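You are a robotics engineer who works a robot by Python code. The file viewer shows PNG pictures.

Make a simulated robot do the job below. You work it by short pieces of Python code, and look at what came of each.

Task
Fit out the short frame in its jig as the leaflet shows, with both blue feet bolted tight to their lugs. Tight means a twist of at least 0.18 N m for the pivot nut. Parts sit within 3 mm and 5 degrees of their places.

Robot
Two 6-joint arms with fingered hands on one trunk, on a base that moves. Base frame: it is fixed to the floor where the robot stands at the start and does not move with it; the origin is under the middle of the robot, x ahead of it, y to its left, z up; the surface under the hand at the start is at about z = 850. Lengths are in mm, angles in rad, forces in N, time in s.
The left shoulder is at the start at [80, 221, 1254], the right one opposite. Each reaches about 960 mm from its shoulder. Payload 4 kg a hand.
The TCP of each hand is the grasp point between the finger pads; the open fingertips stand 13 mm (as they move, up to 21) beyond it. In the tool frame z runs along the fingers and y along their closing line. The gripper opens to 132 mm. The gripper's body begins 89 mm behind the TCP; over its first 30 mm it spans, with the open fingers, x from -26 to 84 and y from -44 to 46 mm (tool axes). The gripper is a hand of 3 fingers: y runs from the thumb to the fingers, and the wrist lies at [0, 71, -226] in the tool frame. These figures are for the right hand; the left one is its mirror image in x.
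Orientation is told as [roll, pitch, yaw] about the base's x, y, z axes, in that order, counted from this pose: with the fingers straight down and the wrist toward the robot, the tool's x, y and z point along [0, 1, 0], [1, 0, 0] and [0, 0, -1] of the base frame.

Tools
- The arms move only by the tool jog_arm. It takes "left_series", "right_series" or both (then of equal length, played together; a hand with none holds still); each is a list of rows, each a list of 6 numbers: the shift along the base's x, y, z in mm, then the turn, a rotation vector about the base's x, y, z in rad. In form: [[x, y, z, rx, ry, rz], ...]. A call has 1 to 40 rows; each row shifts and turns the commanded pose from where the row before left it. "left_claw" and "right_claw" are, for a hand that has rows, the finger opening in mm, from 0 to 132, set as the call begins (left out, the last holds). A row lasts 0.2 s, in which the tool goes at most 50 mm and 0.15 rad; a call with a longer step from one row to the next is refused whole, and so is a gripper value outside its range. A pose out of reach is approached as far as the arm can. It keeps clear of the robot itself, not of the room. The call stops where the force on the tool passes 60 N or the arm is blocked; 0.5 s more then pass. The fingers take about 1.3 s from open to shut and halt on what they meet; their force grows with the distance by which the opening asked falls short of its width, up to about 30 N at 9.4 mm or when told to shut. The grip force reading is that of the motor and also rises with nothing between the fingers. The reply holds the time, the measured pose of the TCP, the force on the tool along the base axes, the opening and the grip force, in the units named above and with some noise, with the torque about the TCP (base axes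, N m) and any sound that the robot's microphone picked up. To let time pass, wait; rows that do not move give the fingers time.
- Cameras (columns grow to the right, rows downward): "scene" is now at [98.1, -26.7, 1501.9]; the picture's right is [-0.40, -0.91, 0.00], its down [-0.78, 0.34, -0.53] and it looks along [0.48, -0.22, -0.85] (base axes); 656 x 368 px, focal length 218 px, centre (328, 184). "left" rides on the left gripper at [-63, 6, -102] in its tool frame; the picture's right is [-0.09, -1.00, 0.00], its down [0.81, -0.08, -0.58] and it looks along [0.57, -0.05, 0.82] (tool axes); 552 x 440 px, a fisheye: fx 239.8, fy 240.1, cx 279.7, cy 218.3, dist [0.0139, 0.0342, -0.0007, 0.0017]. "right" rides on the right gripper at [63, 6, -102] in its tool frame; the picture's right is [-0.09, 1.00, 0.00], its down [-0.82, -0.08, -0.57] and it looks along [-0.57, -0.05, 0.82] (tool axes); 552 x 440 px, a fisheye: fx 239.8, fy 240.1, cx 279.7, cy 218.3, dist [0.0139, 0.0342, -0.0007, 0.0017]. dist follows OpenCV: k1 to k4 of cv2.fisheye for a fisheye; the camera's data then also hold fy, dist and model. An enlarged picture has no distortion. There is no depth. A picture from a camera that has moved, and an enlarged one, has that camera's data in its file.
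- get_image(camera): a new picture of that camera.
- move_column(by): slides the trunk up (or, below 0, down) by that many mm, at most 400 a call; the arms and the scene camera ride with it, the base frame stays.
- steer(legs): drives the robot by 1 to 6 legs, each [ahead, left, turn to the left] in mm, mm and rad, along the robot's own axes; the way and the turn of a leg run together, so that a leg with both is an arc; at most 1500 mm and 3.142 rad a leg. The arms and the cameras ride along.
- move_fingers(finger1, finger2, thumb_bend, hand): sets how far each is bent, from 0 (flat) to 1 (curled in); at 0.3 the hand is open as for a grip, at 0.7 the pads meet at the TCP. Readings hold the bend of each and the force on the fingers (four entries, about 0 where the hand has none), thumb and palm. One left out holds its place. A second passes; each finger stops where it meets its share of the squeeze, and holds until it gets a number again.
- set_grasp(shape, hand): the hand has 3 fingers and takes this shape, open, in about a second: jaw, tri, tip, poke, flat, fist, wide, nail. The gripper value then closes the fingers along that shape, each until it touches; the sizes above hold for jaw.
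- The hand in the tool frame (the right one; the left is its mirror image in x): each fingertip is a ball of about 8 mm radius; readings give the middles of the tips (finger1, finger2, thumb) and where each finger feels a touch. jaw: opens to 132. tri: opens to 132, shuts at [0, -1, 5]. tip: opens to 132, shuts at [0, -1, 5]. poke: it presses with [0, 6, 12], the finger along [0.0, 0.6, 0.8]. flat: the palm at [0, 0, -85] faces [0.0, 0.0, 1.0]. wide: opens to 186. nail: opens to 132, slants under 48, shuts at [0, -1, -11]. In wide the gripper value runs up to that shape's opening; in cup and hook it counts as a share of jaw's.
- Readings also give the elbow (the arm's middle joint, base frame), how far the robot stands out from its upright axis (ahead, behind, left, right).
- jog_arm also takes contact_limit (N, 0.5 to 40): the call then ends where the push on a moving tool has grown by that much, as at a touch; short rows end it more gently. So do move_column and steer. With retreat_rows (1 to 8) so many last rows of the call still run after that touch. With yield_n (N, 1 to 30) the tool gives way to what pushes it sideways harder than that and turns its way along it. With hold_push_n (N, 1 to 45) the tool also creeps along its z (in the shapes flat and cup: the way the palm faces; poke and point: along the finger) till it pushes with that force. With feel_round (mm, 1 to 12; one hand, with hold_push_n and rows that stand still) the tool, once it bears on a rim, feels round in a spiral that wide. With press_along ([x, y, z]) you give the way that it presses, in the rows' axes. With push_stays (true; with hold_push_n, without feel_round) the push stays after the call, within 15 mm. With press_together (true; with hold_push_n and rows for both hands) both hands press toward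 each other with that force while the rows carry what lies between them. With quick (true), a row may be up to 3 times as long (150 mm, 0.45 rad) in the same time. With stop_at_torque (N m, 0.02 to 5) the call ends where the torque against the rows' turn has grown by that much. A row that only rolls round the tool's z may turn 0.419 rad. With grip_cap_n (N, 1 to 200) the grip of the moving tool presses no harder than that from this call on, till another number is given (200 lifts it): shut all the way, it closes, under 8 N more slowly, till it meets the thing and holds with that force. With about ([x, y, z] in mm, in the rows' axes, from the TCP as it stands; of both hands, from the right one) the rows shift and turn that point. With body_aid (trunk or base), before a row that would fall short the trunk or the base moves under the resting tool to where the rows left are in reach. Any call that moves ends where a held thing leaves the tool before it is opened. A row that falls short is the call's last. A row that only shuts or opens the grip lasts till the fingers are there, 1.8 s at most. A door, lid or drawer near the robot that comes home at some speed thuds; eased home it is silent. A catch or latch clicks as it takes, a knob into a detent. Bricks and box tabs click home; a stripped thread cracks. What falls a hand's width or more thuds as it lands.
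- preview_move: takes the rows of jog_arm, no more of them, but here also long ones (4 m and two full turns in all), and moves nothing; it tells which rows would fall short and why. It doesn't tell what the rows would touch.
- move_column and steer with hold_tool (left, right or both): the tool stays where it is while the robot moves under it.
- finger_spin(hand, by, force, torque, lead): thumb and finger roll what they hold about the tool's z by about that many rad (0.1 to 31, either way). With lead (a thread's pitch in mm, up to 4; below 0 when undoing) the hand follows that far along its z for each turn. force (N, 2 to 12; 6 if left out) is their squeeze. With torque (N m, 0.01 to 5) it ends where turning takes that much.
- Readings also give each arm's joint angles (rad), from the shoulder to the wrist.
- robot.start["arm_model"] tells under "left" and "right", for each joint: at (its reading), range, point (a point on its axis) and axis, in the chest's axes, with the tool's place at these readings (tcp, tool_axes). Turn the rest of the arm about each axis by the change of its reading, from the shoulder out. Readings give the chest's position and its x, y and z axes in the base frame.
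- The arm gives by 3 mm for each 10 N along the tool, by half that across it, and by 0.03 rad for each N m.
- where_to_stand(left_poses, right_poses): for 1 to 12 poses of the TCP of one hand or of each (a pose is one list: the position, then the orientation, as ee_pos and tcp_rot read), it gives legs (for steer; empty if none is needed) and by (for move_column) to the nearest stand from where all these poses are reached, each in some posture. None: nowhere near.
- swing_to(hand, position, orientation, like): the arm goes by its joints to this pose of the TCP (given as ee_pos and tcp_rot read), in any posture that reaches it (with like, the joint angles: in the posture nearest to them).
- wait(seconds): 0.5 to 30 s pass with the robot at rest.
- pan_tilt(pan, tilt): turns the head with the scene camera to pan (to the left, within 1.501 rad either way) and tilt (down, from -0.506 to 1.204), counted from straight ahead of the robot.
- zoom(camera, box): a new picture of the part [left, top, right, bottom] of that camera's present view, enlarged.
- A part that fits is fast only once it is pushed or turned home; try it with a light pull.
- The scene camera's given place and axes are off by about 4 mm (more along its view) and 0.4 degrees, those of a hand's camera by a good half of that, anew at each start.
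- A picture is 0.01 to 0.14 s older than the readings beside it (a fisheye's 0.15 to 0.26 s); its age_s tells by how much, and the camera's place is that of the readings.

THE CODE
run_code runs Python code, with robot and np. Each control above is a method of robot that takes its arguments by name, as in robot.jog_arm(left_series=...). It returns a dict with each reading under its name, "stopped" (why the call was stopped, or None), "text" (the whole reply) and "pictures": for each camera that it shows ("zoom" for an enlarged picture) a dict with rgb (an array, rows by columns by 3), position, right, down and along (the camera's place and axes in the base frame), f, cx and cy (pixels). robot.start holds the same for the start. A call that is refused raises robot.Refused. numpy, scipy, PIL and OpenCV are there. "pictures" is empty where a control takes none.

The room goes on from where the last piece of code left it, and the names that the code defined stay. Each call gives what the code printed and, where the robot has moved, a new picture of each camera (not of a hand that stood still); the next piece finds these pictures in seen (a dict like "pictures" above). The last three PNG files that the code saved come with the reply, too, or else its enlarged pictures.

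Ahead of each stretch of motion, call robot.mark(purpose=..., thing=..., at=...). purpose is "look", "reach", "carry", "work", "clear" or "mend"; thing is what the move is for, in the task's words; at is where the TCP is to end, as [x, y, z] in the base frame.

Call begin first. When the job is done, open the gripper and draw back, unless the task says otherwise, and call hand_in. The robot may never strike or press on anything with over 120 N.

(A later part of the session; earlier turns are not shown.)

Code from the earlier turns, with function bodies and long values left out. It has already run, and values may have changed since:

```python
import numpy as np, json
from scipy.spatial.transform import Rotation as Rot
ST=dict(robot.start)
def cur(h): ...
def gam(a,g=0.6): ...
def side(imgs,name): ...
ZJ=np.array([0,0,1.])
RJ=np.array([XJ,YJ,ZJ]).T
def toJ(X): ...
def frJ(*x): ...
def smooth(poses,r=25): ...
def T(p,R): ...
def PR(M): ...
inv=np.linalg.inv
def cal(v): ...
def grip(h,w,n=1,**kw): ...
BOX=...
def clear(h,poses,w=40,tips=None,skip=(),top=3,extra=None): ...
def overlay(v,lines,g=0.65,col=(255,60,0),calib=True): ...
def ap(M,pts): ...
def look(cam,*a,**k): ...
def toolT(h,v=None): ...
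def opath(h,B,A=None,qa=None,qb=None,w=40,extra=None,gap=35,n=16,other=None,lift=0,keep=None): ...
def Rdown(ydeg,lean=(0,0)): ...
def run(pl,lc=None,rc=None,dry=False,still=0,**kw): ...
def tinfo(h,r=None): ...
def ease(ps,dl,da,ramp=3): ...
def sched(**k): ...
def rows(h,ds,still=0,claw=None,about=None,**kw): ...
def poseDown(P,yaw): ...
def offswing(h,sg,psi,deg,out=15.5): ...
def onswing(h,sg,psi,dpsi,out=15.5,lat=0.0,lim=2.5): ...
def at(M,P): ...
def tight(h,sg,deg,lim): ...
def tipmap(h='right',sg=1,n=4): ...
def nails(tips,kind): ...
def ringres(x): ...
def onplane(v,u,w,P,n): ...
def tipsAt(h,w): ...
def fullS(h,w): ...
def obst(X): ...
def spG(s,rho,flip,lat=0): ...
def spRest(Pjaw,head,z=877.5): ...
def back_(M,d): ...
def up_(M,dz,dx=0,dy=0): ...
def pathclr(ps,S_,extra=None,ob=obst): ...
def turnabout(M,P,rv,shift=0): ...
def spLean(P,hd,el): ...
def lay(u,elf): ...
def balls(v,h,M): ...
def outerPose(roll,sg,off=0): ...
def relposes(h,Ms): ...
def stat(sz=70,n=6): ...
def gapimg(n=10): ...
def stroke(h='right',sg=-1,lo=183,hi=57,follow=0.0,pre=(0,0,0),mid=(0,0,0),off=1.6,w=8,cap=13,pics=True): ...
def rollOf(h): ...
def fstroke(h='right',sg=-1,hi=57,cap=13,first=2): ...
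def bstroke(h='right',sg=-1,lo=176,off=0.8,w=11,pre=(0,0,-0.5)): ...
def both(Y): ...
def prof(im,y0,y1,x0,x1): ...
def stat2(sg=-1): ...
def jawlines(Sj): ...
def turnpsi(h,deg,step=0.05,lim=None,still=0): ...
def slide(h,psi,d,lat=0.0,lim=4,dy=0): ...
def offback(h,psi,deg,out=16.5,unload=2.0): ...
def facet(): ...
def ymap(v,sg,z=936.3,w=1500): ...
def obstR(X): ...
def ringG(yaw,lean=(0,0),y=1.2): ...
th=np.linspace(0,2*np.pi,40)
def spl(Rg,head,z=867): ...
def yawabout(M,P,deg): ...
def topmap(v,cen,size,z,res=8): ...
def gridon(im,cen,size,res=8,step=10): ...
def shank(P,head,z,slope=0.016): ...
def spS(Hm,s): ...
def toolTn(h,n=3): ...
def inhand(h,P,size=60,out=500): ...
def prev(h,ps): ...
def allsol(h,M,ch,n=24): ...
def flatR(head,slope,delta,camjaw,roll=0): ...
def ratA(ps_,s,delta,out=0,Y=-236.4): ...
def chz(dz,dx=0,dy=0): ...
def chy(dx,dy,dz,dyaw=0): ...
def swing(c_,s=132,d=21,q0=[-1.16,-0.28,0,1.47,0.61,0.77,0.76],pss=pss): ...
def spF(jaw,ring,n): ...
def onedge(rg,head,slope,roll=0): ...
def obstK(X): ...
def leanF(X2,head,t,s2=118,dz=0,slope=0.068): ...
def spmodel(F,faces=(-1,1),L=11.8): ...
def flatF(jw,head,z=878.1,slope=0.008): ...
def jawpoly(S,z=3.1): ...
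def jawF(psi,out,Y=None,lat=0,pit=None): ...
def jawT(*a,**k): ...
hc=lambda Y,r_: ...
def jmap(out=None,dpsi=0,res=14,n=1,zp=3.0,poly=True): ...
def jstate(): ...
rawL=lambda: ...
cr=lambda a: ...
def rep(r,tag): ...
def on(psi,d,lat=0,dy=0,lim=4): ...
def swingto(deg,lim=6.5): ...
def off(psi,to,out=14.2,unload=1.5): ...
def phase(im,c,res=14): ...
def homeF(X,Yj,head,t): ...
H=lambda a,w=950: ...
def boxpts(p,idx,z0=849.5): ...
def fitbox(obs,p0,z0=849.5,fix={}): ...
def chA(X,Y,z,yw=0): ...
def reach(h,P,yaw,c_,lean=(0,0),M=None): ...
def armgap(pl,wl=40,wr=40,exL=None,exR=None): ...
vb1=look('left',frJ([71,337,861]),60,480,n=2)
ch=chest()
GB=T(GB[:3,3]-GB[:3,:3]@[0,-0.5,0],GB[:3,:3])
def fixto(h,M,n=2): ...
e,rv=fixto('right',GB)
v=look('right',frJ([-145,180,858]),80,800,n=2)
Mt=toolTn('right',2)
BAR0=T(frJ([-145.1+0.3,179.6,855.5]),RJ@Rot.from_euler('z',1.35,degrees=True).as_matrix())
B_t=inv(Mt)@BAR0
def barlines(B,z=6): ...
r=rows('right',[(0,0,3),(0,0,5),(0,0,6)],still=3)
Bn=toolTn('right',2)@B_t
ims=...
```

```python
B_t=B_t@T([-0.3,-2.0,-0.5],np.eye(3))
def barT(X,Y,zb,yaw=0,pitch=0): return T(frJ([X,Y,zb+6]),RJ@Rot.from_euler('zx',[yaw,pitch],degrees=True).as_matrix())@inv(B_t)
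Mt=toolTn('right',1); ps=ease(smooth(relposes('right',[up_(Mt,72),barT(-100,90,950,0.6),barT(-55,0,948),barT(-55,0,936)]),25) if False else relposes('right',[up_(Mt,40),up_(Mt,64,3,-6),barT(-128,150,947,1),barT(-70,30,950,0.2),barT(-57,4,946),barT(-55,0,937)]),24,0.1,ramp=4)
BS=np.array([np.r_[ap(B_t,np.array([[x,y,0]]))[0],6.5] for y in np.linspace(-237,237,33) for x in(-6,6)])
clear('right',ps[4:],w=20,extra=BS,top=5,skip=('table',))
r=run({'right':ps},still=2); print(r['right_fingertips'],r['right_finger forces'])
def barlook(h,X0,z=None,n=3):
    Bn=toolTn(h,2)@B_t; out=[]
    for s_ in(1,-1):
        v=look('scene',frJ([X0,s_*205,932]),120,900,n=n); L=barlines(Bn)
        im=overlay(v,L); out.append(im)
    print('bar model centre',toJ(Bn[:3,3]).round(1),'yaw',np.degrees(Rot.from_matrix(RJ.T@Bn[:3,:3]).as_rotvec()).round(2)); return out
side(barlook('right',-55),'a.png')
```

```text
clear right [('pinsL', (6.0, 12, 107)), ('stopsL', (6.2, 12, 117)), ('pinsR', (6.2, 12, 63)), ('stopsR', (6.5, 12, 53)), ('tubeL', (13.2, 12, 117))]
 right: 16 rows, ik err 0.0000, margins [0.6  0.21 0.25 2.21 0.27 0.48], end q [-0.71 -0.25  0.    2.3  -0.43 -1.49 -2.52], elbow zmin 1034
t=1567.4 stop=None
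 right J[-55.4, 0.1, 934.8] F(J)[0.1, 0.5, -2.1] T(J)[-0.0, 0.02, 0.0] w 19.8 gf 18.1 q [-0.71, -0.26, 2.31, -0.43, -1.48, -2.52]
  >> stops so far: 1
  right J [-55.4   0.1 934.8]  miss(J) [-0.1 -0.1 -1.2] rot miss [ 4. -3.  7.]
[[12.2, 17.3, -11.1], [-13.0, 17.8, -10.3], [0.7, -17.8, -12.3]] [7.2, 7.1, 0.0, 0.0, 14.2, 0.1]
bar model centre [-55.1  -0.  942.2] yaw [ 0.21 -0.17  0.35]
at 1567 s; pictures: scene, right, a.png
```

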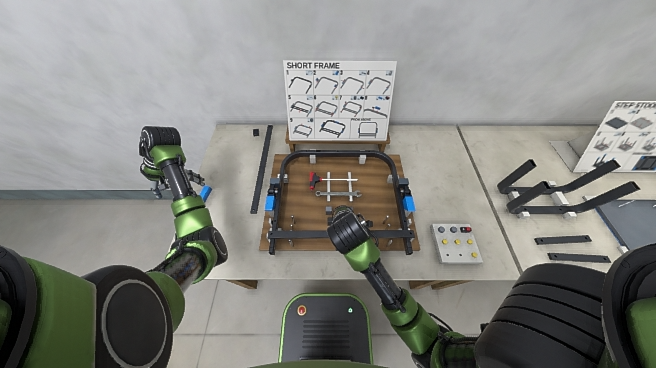

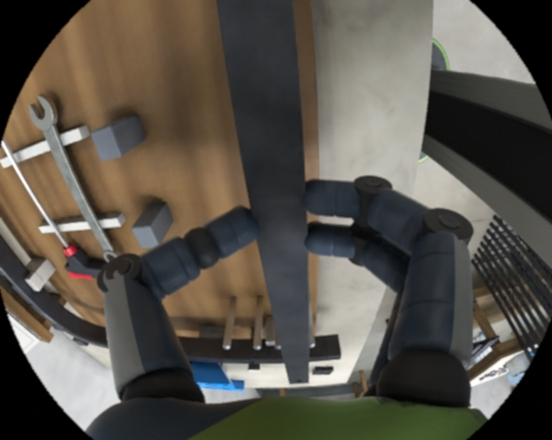

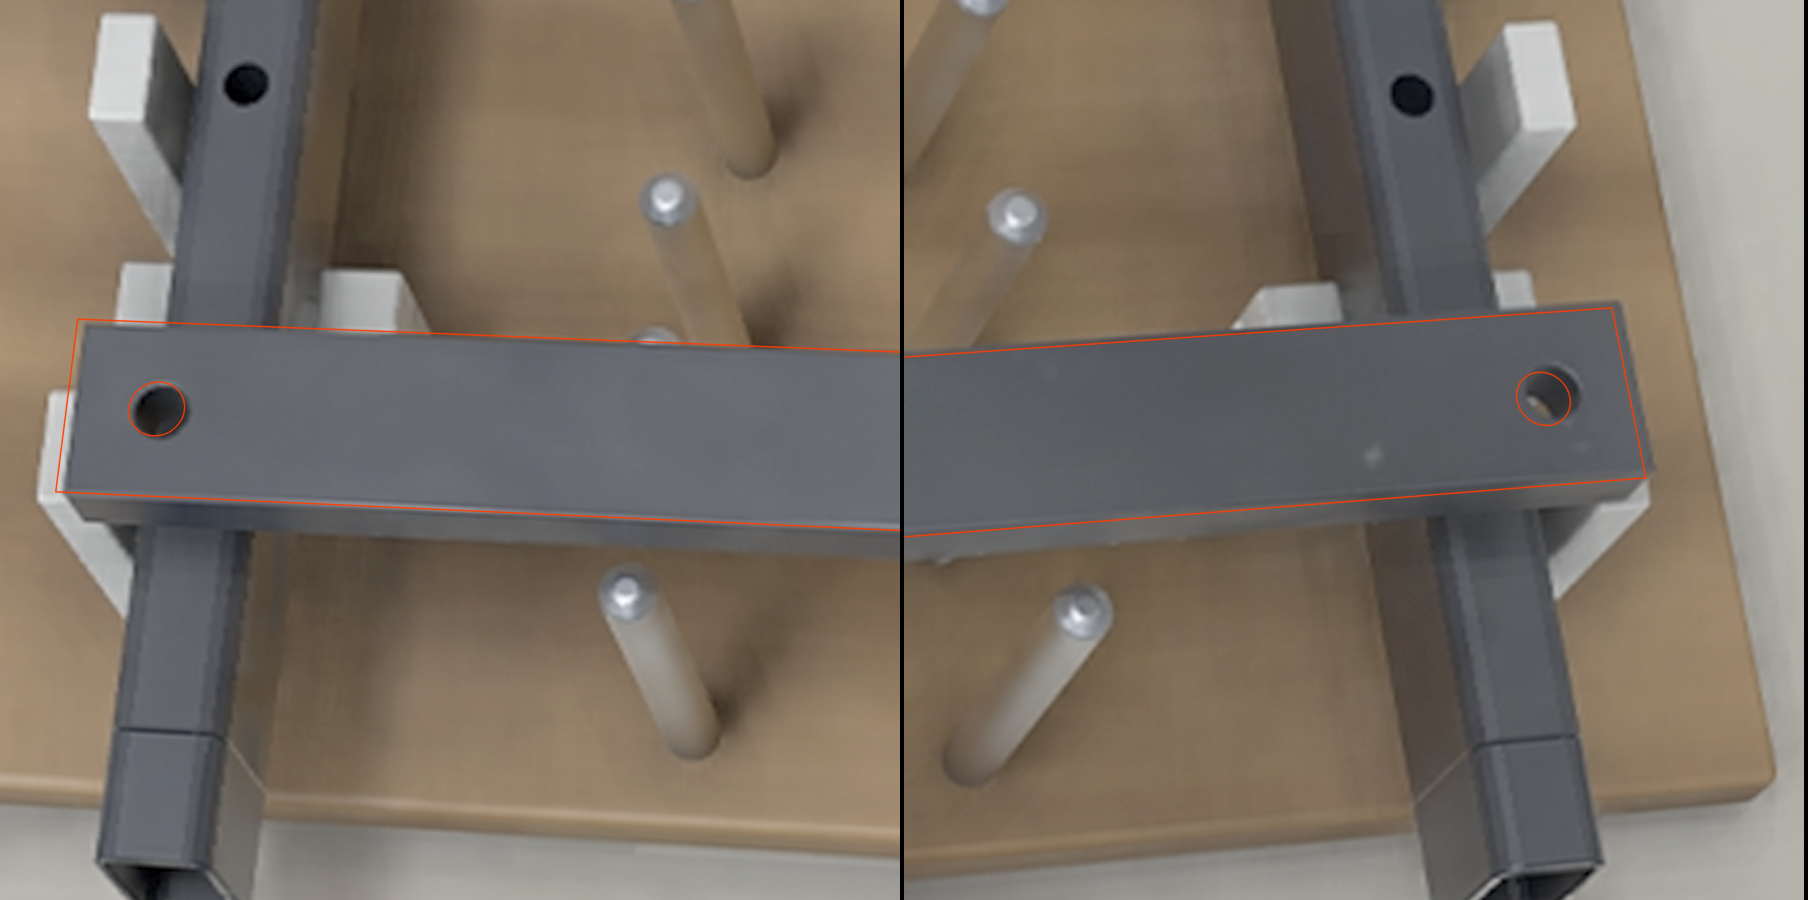

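```python
def bp(v,p,z):
    c_v=cal(v); d=np.array(c_v['along'])+np.array(c_v['right'])*(p[0]-c_v['cx'])/c_v['f']+np.array(c_v['down'])*(p[1]-c_v['cy'])/c_v['f']; o=np.array(c_v['position']); return toJ(o+d*((frJ([0,0,z])-o)@ZJ)/(d@ZJ)).round(1)
vl=look('scene',frJ([-55,205,932]),120,900,n=1); vr=look('scene',frJ([-55,-205,932]),120,900,n=1); print('cam',toJ(cal(vl)['position']).round())
print('L pins',bp(vl,(626,591),929),bp(vl,(666,197),929),'hole',bp(vl,(246,84),922),'stop',bp(vl,(157,15),929),bp(vl,(143,121),929),bp(vl,(92,120),929),'tube end',bp(vl,(155,862),922),'step',bp(vl,(168,732),922))
print('R pins',bp(vr,(178,610),929),bp(vr,(117,212),929),'hole',bp(vr,(508,96),922),'stop',bp(vr,(600,24),929),bp(vr,(617,131),929),bp(vr,(670,126),929),'tube end',bp(vr,(652,865),922),'step',bp(vr,(623,741),922))
for z in(947,948.5,950): print(z,'bar holes',bp(vl,(160,410),z),bp(vr,(645,394),z),'ends',bp(vl,(76,408),z),bp(vr,(733,386),z))
vh=look('right',frJ([-55,205,935]),110,900,n=2); side([overlay(vh,barlines(toolT('right',vh)@B_t)+barlines(toolT('right',vh)@B_t,-6)[:1])],'a.png')
```

```text
cam [-295.   47. 1649.]
L pins [-71.6 170.2 929. ] [-16.6 170.3 929. ] hole [  0.2 231.  922. ] stop [  7.  242.9 929. ] [ -8.6 242.9 929. ] [ -8.7 250.  929. ] tube end [-109.9  230.   922. ] step [-92.2 230.5 922. ]
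R pins [ -71.7 -169.6  929. ] [ -16.4 -170.2  929. ] hole [   0.  -230.1  922. ] stop [   7.1 -242.6  929. ] [  -8.8 -242.   929. ] [  -8.5 -249.8  929. ] tube end [-109.7 -230.   922. ] step [ -92.5 -229.2  922. ]
947 bar holes [-55.9 230.6 947. ] [ -52.9 -231.7  947. ] ends [-56.2 241.9 947. ] [ -52.7 -244.1  947. ]
948.5 bar holes [-56.4 230.2 948.5] [ -53.5 -231.1  948.5] ends [-56.7 241.5 948.5] [ -53.2 -243.4  948.5]
950 bar holes [-56.9 229.9 950. ] [ -54.  -230.5  950. ] ends [-57.2 241.  950. ] [ -53.7 -242.8  950. ]
at 1567 s; pictures: a.png
```

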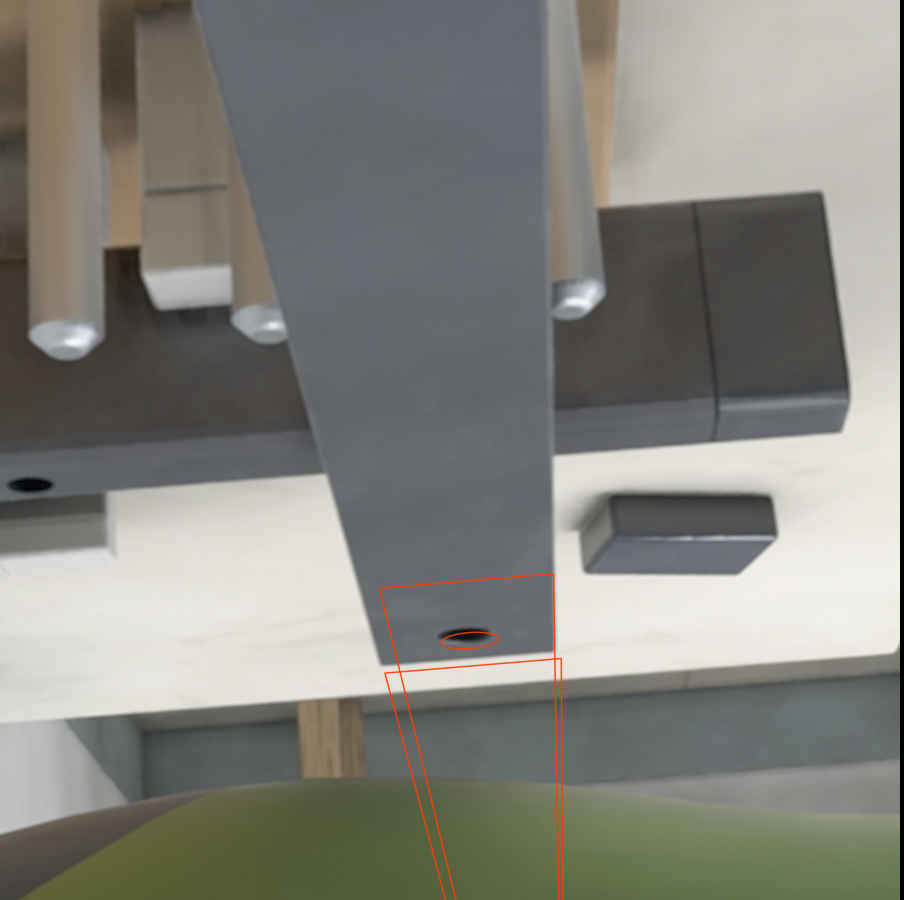

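```python
r=rows('right',[(-0.3,1.2,-1.5,0,0,-0.003),(0,0.8,-2.5,0,0,-0.003),(0,0,-2.5),(0,0,-2),(0,0,-1.5),(0,0,-1)],still=2,contact_limit=2.5); print(r['right_finger forces'],r.get('right_mean force'))
side(barlook('right',-55,n=2),'a.png')
```

```text
t=1569.2 stop=None
 right J[-55.3, 2.0, 924.8] F(J)[0.5, -0.5, -2.4] T(J)[0.01, -0.01, -0.02] w 19.6 gf 18.1 q [-0.72, -0.27, 2.28, -0.44, -1.46, -2.49]
  >> stops so far: 1
[6.8, 7.0, 0.0, 0.1, 14.7, 0.0] [0.71, 0.1, -2.36]
bar model centre [-55.3   1.5 931.7] yaw [ 0.07 -0.05 -0.16]
at 1569 s; pictures: scene, right, a.png
```

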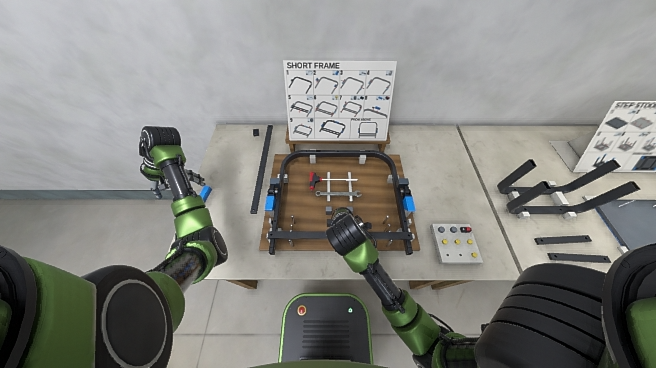

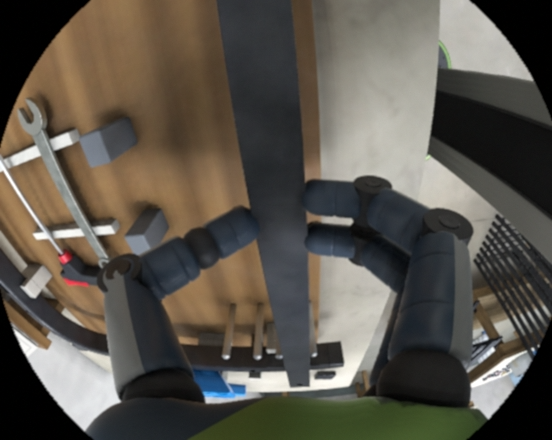

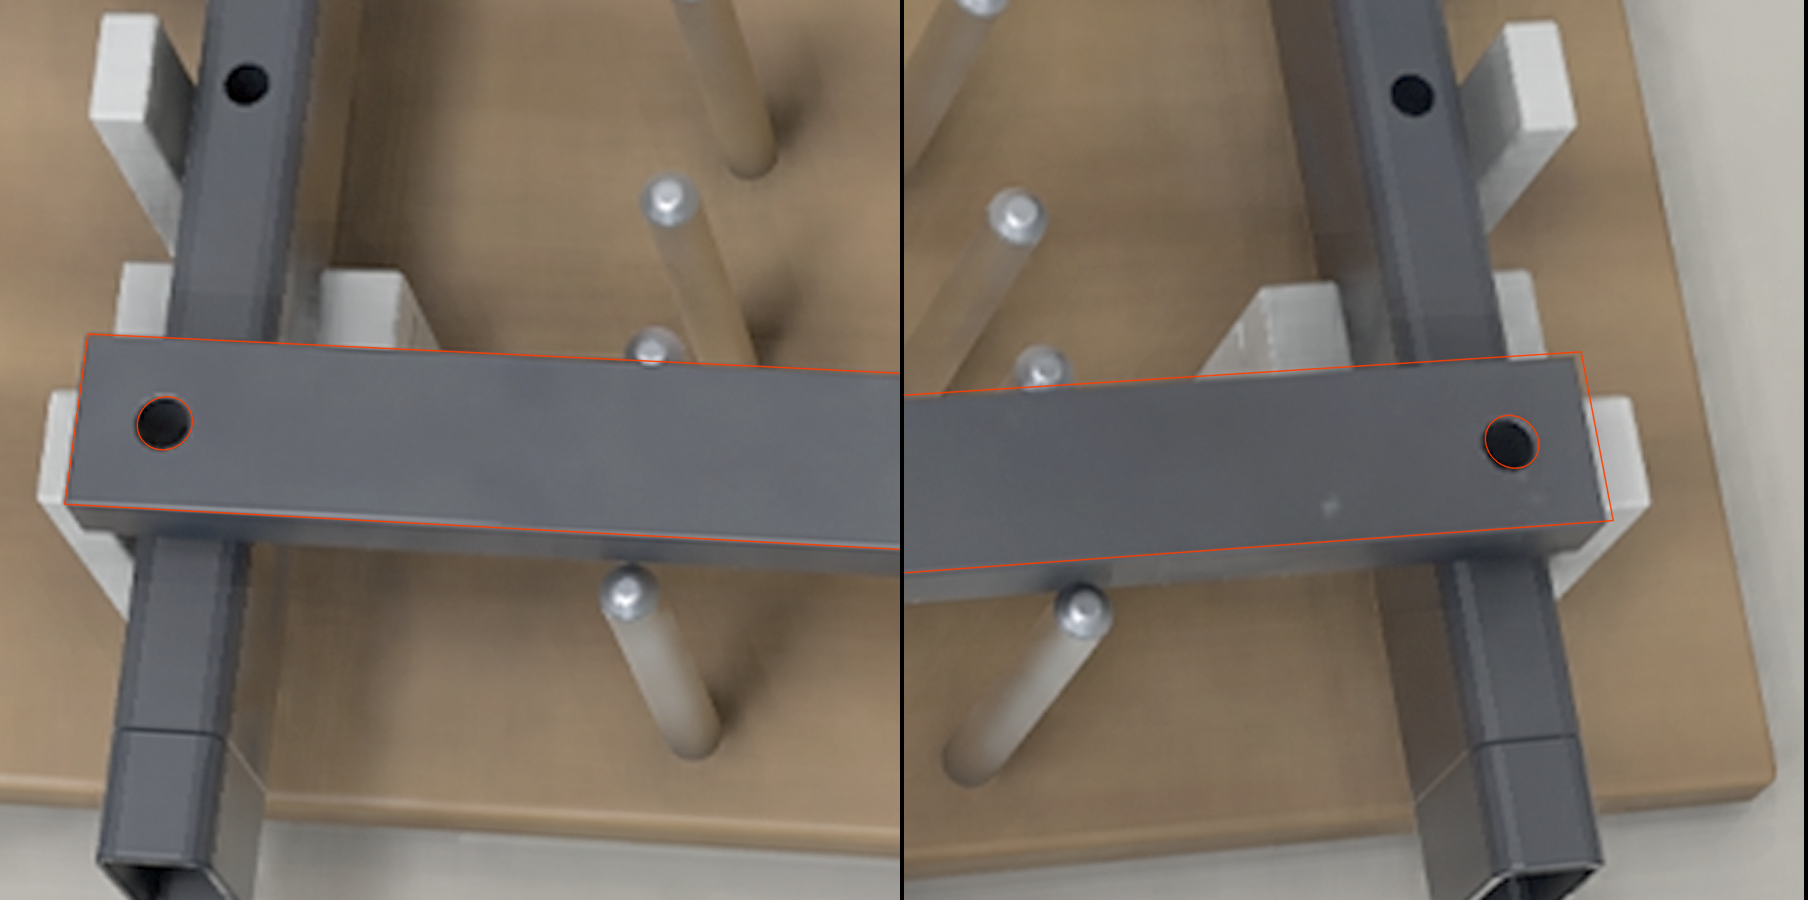

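```python
r=rows('right',[(0,-0.5,-1.0),(0,-0.7,-0.4),(0,-0.7,-0.4),(0,-0.5,-0.6),(0,0,-1.0),(0,0,-1.0),(0,0,-0.8)],still=2,contact_limit=4); print(r['right_finger forces'],r.get('right_mean force'))
side(barlook('right',-55,n=2),'a.png')
```

```text
t=1571.2 stop=None
 right J[-55.5, 0.1, 920.0] F(J)[-0.3, -0.2, 0.5] T(J)[-0.02, 0.02, 0.01] w 19.7 gf 17.4 q [-0.71, -0.28, 2.27, -0.44, -1.44, -2.49]
  >> stops so far: 1
[7.4, 7.7, 0.0, 0.0, 15.4, 0.1] [-0.04, 0.12, 0.3]
bar model centre [-55.4  -0.4 927.3] yaw [ 0.13 -0.04 -0.14]
at 1571 s; pictures: scene, right, a.png
```

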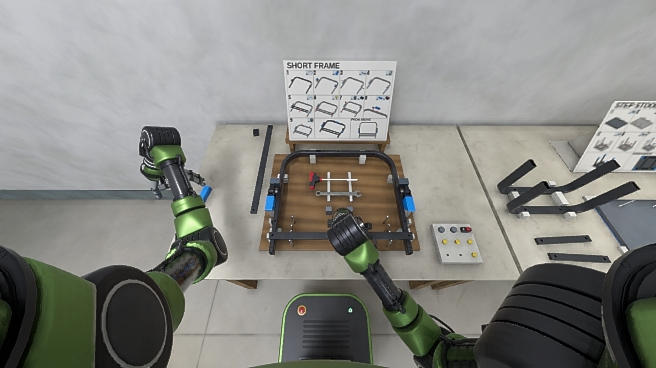

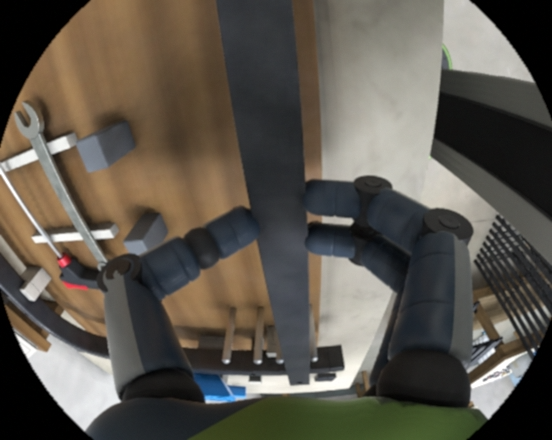

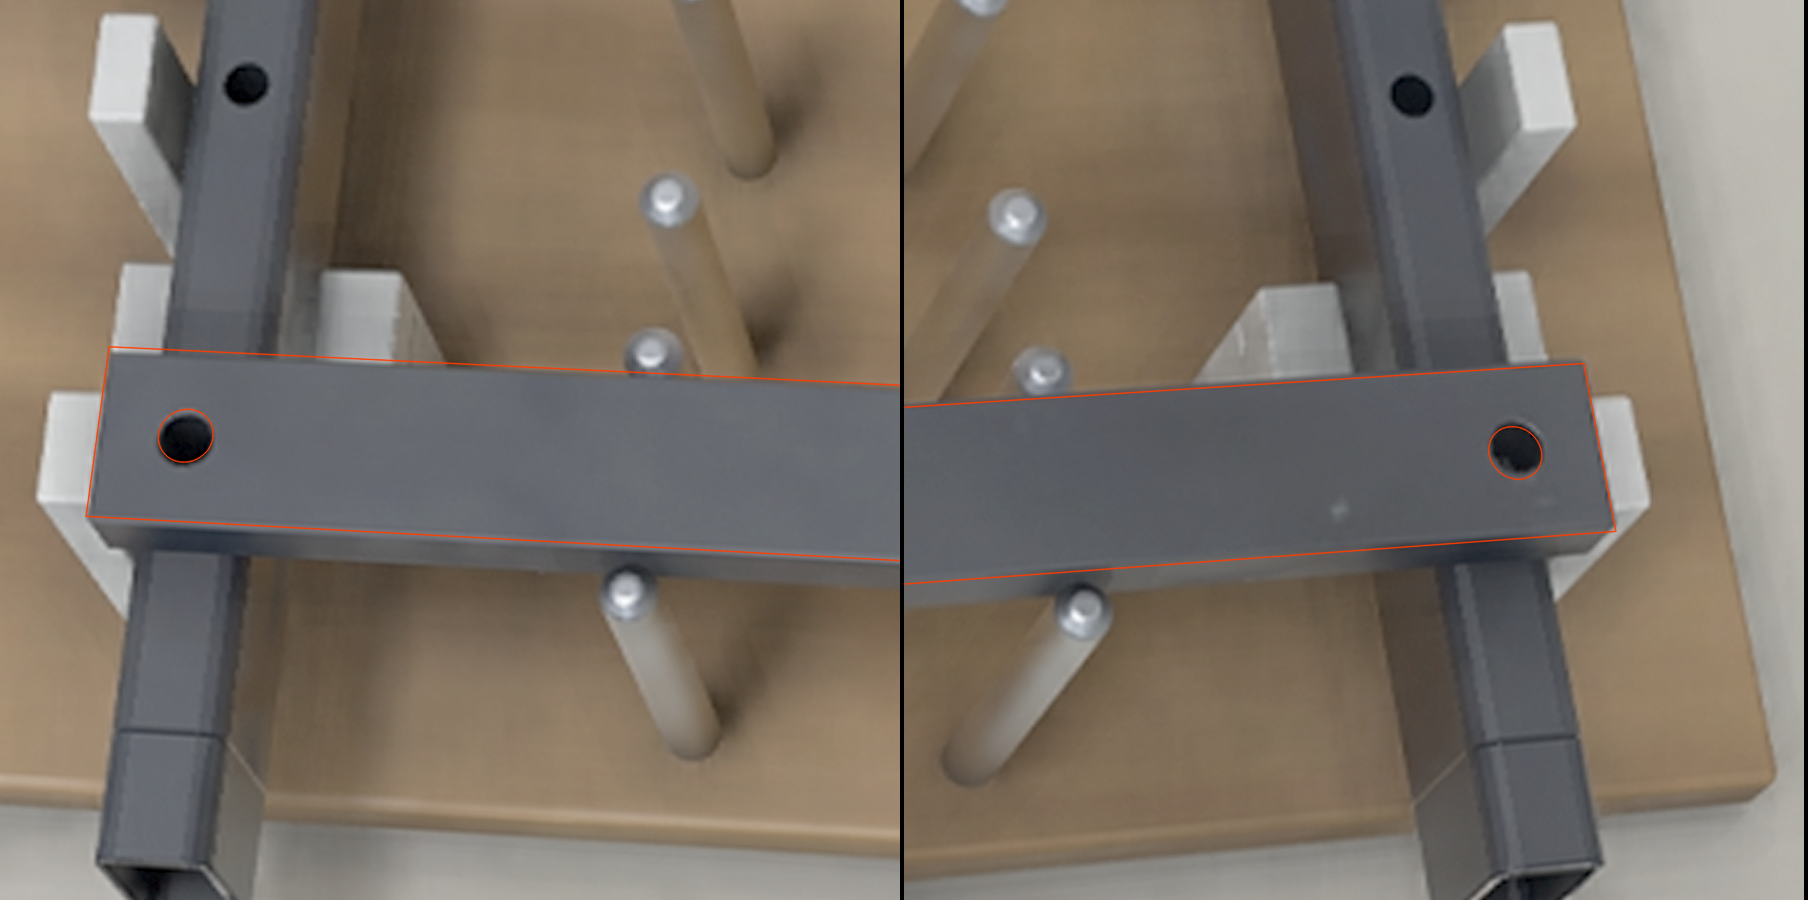

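```python
robot.mark(purpose='clear',thing='near cross bar',at=frJ([-55,0,960]).round().tolist())
r=grip('right',30,1)
BOX['bar2']=([-67.5,-243,922],[-43,243,934.2]); BOX['pinsL']=([-75,166,860],[19,174,929.5]); BOX['pinsR']=([-75,-174,860],[19,-166,929.5])
PINS=[(-59.3,-374.1),(-59.3,-419.2),(-59.4,-464.2),(-104.8,-464.6)]
HPn=poseDown([PINS[0][0],PINS[0][1],915],100); A0=cur('right'); A1=(A0[0]+ZJ*32,A0[1])
pR=ease([A0]+opath('right',PR(HPn),A=A1,qb=reach('right',None,100,ch,M=HPn)[1],w=30,gap=30),40,0.13)
GB1=T(frJ([302.6,337.9,849.0]),Rdown(270.2)); GB1=T(GB1[:3,3]-GB1[:3,:3]@[0,-0.5,0],GB1[:3,:3])
pL=ease(opath('left',PR(up_(GB1,45)),qb=[0,0.8,0,0.6,-0.71,-1.5,-1.5],w=60,gap=30),40,0.13)
clear('left',pL,w=70); clear('right',pR[3:],w=30); pl=sched(left=(pL,4),right=(pR,0)); g=armgap(pl,60,30); print(min(g),len(g)); print([toJ(p).round().tolist() for p,_ in pR[::2]])
robot.mark(purpose='reach',thing='far cross bar',at=GB1[:3,3].round().tolist())
r=run(pl,lc=32,rc=26)
v=look('left',frJ([285,338,861]),160,900,n=2); e1=look('scene',frJ([71,337,861]),60,480,n=3); e2=look('scene',frJ([533,338,861]),60,480,n=3); e3=look('left',frJ([533,338,861]),60,480,n=2)
side([gridon(topmap(v,(280,338),120,861.3,7),(280,338),120,7)],'a.png')
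side([gridon(topmap(e1,(71,337),50,861.3,9),(71,337),50,9),gridon(topmap(vb1,(71,337),50,861.3,9),(71,337),50,9),gridon(topmap(e2,(533,338),50,861.3,9),(533,338),50,9),gridon(topmap(e3,(533,338),50,861.3,9),(533,338),50,9)],'b.png')
```

```text
t=1572.3 stop=None
 right J[-54.5, 0.0, 919.0] F(J)[-0.6, 0.5, -0.1] T(J)[0.01, -0.03, 0.01] w 29.4 gf 0.1 q [-0.71, -0.28, 2.27, -0.44, -1.44, -2.49]
  >> stops so far: 1
  tips [[11.0, 22.2, -10.8], [-12.8, 21.7, -10.5], [0.4, -23.2, -12.5]] forces [0.0, 0.0, 0.0, 0.0, 0.1, 0.0]
 clear left [('board', (19.4, 11, 0)), ('leaflet', (26.9, 11, 52)), ('table', (30.0, 11, 14))]
 clear right [('plate', (11.0, 12, 14)), ('bar2', (20.9, 0, 14)), ('stopsR', (29.4, 8, 14))]
223 16
[[-54.0, 0.0, 919.0], [-54.0, 0.0, 947.0], [-45.0, -55.0, 981.0], [-35.0, -121.0, 988.0], [-32.0, -189.0, 987.0], [-36.0, -259.0, 980.0], [-47.0, -328.0, 950.0], [-57.0, -367.0, 921.0]]
 left: 15 rows, ik err 0.0000, margins [1.38 0.92 0.74 2.14 0.18 1.14], end q [-0.01  0.77  0.    0.77 -0.7  -1.56 -1.54], elbow zmin 1090
 right: 15 rows, ik err 0.0000, margins [1.17 0.19 0.12 2.33 0.27 0.45], end q [ 0.48 -0.21  0.    2.2  -0.53 -1.53 -2.34], elbow zmin 1034
t=1576.7 stop=None
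 left J[301.8, 339.1, 894.0] F(J)[0.4, -1.5, 0.9] T(J)[0.03, 0.01, 0.01] w 32.6 gf 0.0 q [-0.0, 0.76, 0.8, -0.7, -1.56, -1.55]
 right J[-60.4, -373.2, 914.7] F(J)[0.5, 0.8, 0.4] T(J)[0.02, -0.02, 0.02] w 26.5 gf 0.1 q [0.48, -0.22, 2.21, -0.55, -1.52, -2.33]
  >> stops so far: 1
  left J [301.8 339.1 894. ]  miss(J) [-0.8  1.7  0. ] rot miss [1. 2. 1.]
  right J [ -60.4 -373.2  914.7]  miss(J) [-1.1  0.9 -0.3] rot miss [-9.  7. -4.]
at 1577 s; pictures: scene, right, left, a.png, b.png
```

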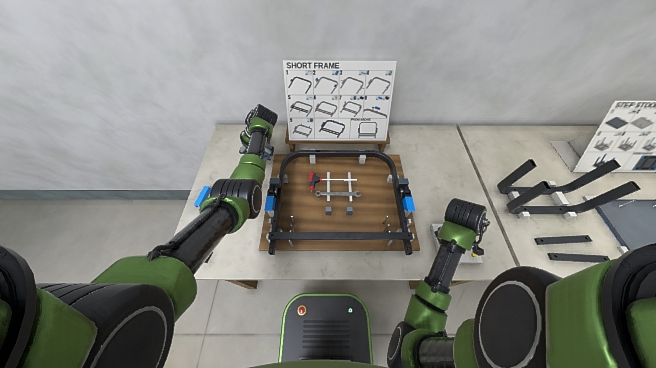

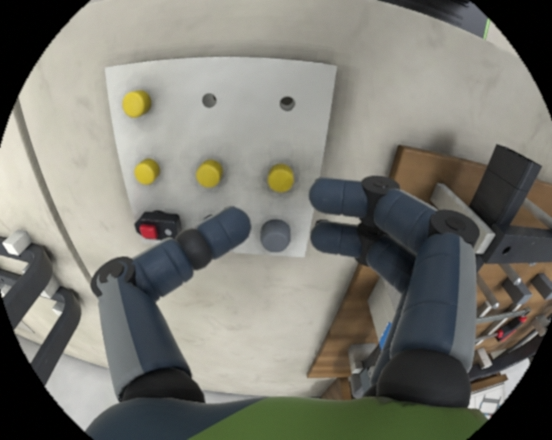

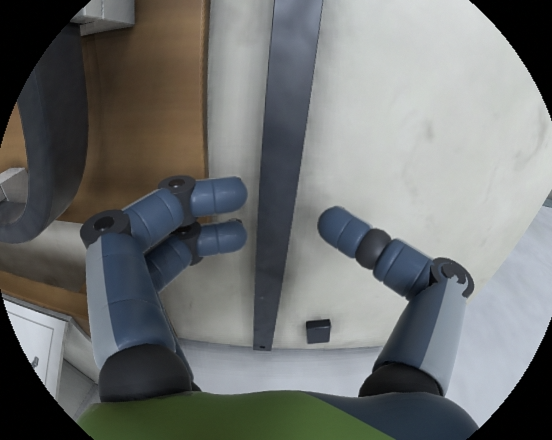

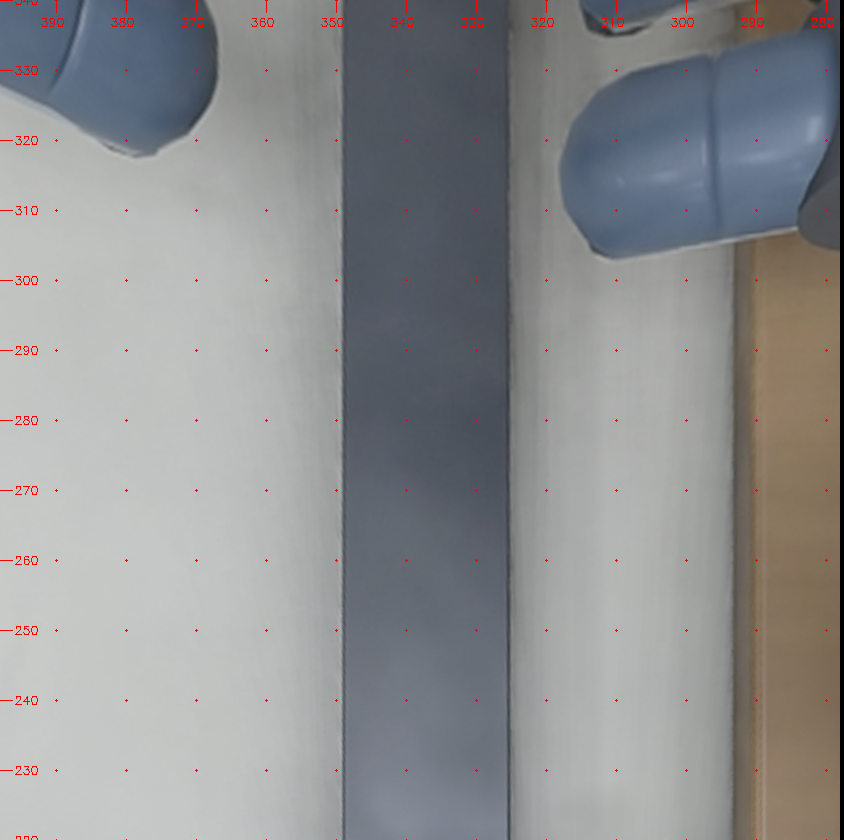

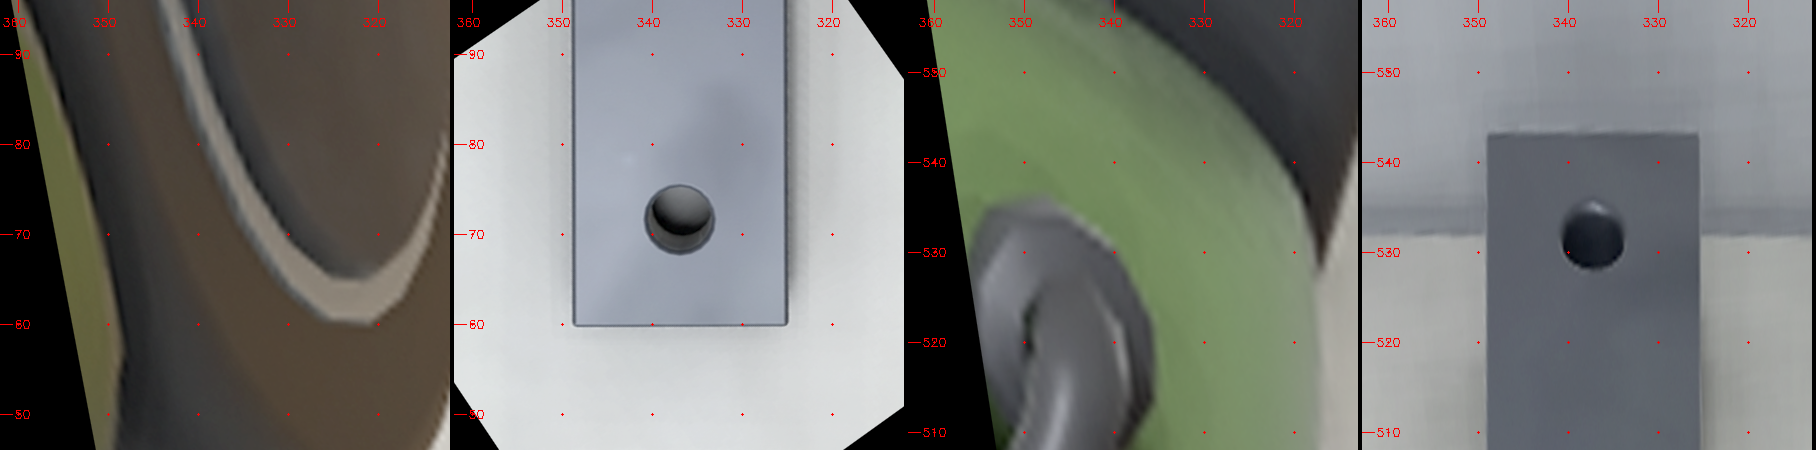

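```python
Mt=toolT('left'); vd=look('left',ap(Mt,np.array([[-12,40,-20.]]))[0],70,800,n=2); vt=look('left',ap(Mt,np.array([[0,-38,-22.]]))[0],70,800,n=2)
side([gam(vd['rgb'],0.7),gam(vt['rgb'],0.7)],'a.png'); print(ST['left_fingertips'])
vs=look('scene',frJ([302,338,910]),130,800,n=2); side([gam(vs['rgb'],0.7)],'b.png')
```

```text
[[-11.5, 24.1, -11.3], [11.5, 23.9, -11.2], [-0.2, -25.5, -11.6]]
at 1577 s; pictures: a.png, b.png
```

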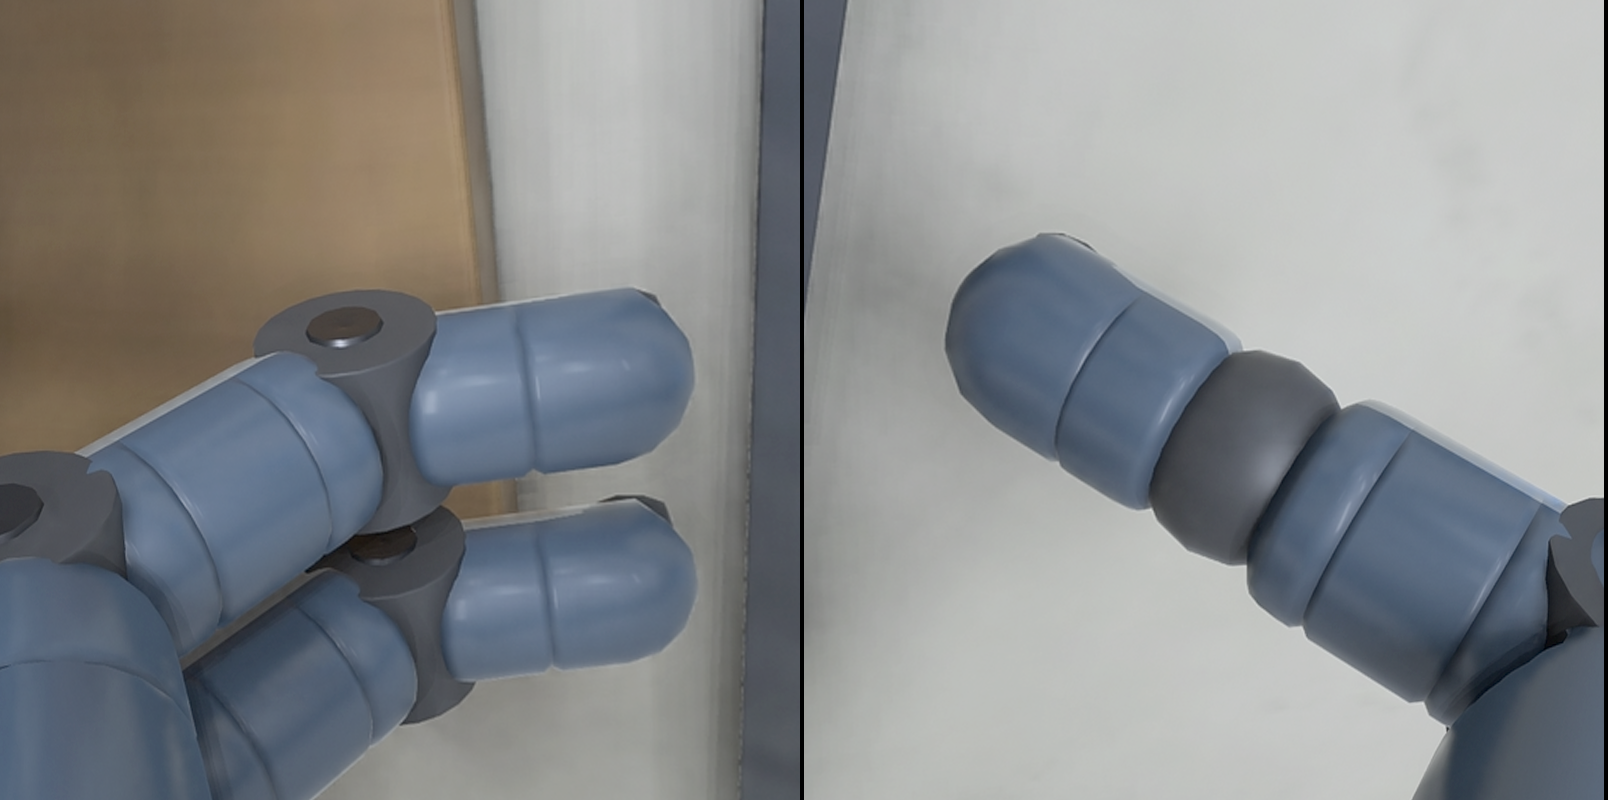

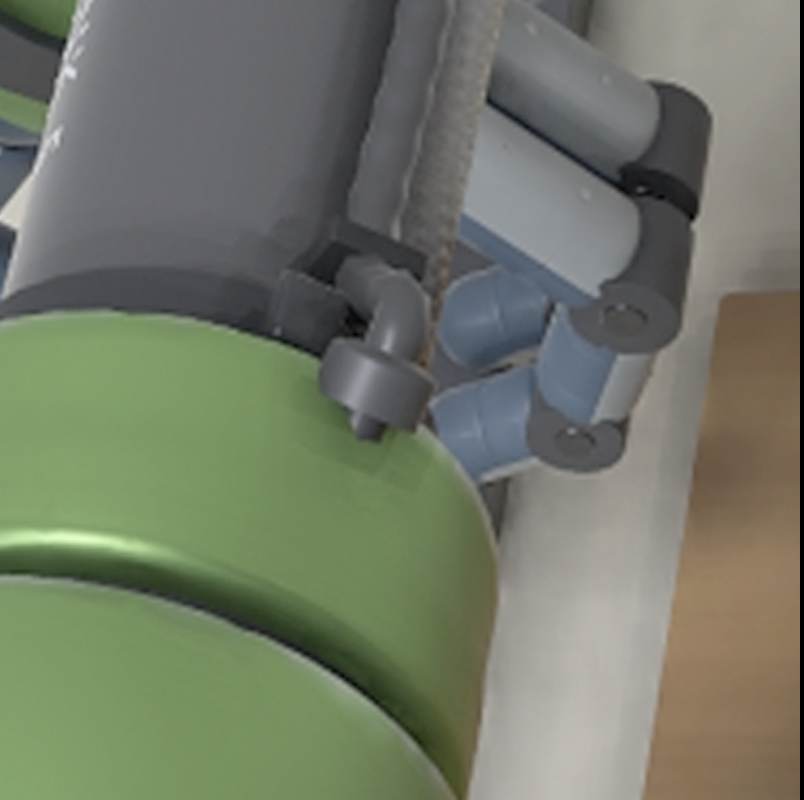

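```python
def rayof(v,p):
    c_v=cal(v); d=np.array(c_v['along'])+np.array(c_v['right'])*(p[0]-c_v['cx'])/c_v['f']+np.array(c_v['down'])*(p[1]-c_v['cy'])/c_v['f']; return np.array(c_v['position']),d/np.linalg.norm(d)
def tri(*obs):
    A=np.zeros((3,3)); b=np.zeros(3)
    for v,p in obs:
        o,d=rayof(v,p); P=np.eye(3)-np.outer(d,d); A+=P; b+=P@o
    X=np.linalg.solve(A,b); return X,[round(float(np.linalg.norm(np.cross(X-rayof(v,p)[0],rayof(v,p)[1]))),1) for v,p in obs]
def intool(v,p,ax,val,h='left'):
    Mi=inv(toolT(h,v)); o,d=rayof(v,p); o=ap(Mi,o[None])[0]; d=Mi[:3,:3]@d; return (o+d*(val-o[ax])/d[ax]).round(1)
for x in(-20,-21,-22): print(x,'DIP',intool(vd,(344,325),0,x),'PIP',intool(vd,(0,510),0,x-2),'rim',intool(vd,(255,345),0,x+0.5),intool(vd,(436,316),0,x+0.5))
print('nail corner',intool(vd,(667,512),2,-1.5),intool(vd,(640,496),2,-1.5),'ball front',intool(vd,(694,368),2,-11.3),intool(vd,(697,578),2,-11.3),'thumb front',intool(vt,(141,345),2,-11.6),'thumb DIP',intool(vt,(440,457),0,0))
```

```text
-20 DIP [-20.   44.7 -19. ] PIP [-22.   57.3 -50.4] rim [-19.5  51.8 -22.2] [-19.5  37.4 -15.9]
-21 DIP [-21.   43.8 -20.9] PIP [-23.   56.1 -51.6] rim [-20.5  50.8 -24. ] [-20.5  36.7 -17.8]
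-22 DIP [-22.   43.  -22.7] PIP [-24.   54.9 -52.8] rim [-21.5  49.8 -25.8] [-21.5  36.1 -19.7]
nail corner [ 9.9 20.1 -1.5] [ 8.1 22.8 -1.5] ball front [-12.8  16.4 -11.3] [ 10.2  16.1 -11.3] thumb front [  1.7 -16.3 -11.6] thumb DIP [ -0.  -39.2 -27.3]
at 1577 s; pictures: none, as the robot has not moved
```

```python
GB1=T(frJ([302.3,337.1+2.0,849.0]),Rdown(270.0)); GB1=T(GB1[:3,3]-GB1[:3,:3]@[0,-0.6,0],GB1[:3,:3])
r=run({'left':ease(relposes('left',[up_(GB1,17)]),16,0.1,ramp=1)})
e,rv=fixto('left',GB1)
r=rows('left',[(e[0],e[1],e[2]*0.3)+tuple(rv),(0,0,e[2]*0.3),(0,0,e[2]*0.25),(0,0,e[2]*0.15),(0,0,-1.5),(0,0,-1.5)],contact_limit=3); tinfo('left',r)
z_=toJ(toolT('left')[:3,3])[2]
if z_<851.2:
    r=grip('left',0,3,grip_cap_n=18,hold_push_n=3); tinfo('left',r)
v=look('left',frJ([302,338,858]),80,800,n=1); e3=look('left',frJ([533,338,861]),60,480,n=2); side([gam(v['rgb'],0.6),gridon(topmap(e3,(533,338),50,861.3,9),(533,338),50,9)],'a.png')
```

```text
left: 3 rows, ik err 0.0000, margins [1.87 1.24 0.58 2.16 0.46 1.46], end q [ 0.    0.81  0.    0.61 -0.7  -1.46 -1.47], elbow zmin 1170
t=1577.7 stop=None
 left J[302.2, 338.4, 866.1] F(J)[1.0, -0.1, 0.0] T(J)[0.01, 0.0, -0.02] w 32.6 gf 0.0 q [-0.0, 0.79, 0.66, -0.7, -1.48, -1.48]
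  >> stops so far: 1
  left J [302.2 338.4 866.1]  miss(J) [ 0.1 -0.5  0.2] rot miss [1. 1. 3.]
  to go [ -0.1  -0.1 -17.2] [-1. -1. -5.]
t=1579.2 stop=stopped in row 5 (left hand): the force on the tool changed by as much as was asked; the commanded pose now lies on the row's line, as far along as the tool got
 left J[302.5, 337.3, 851.3] F(J)[0.2, 0.7, 1.4] T(J)[-0.03, 0.06, -0.01] w 32.6 gf 0.1 q [-0.0, 0.79, 0.61, -0.7, -1.44, -1.46]
  >> stops so far: 1 | stopped in row 5 (left hand): the force on the tool changed by as much as was asked; the commanded pose now lies on the row's line, as far along as the tool got
  tipsJ [[290.8, 313.4, 862.7], [313.8, 313.5, 862.8], [302.3, 362.9, 863.1]] TCP [302.5 337.4 851.5]
   ['left_touch: [[-11.6, 48.1, -9.2], -, -]'] tips [[-11.5, 24.1, -11.3], [11.5, 23.9, -11.2], [-0.2, -25.5, -11.6]] F [0.8, 0.0, 0.1, 0.1, 0.0, 0.0]
at 1579 s; pictures: scene, left, a.png
```

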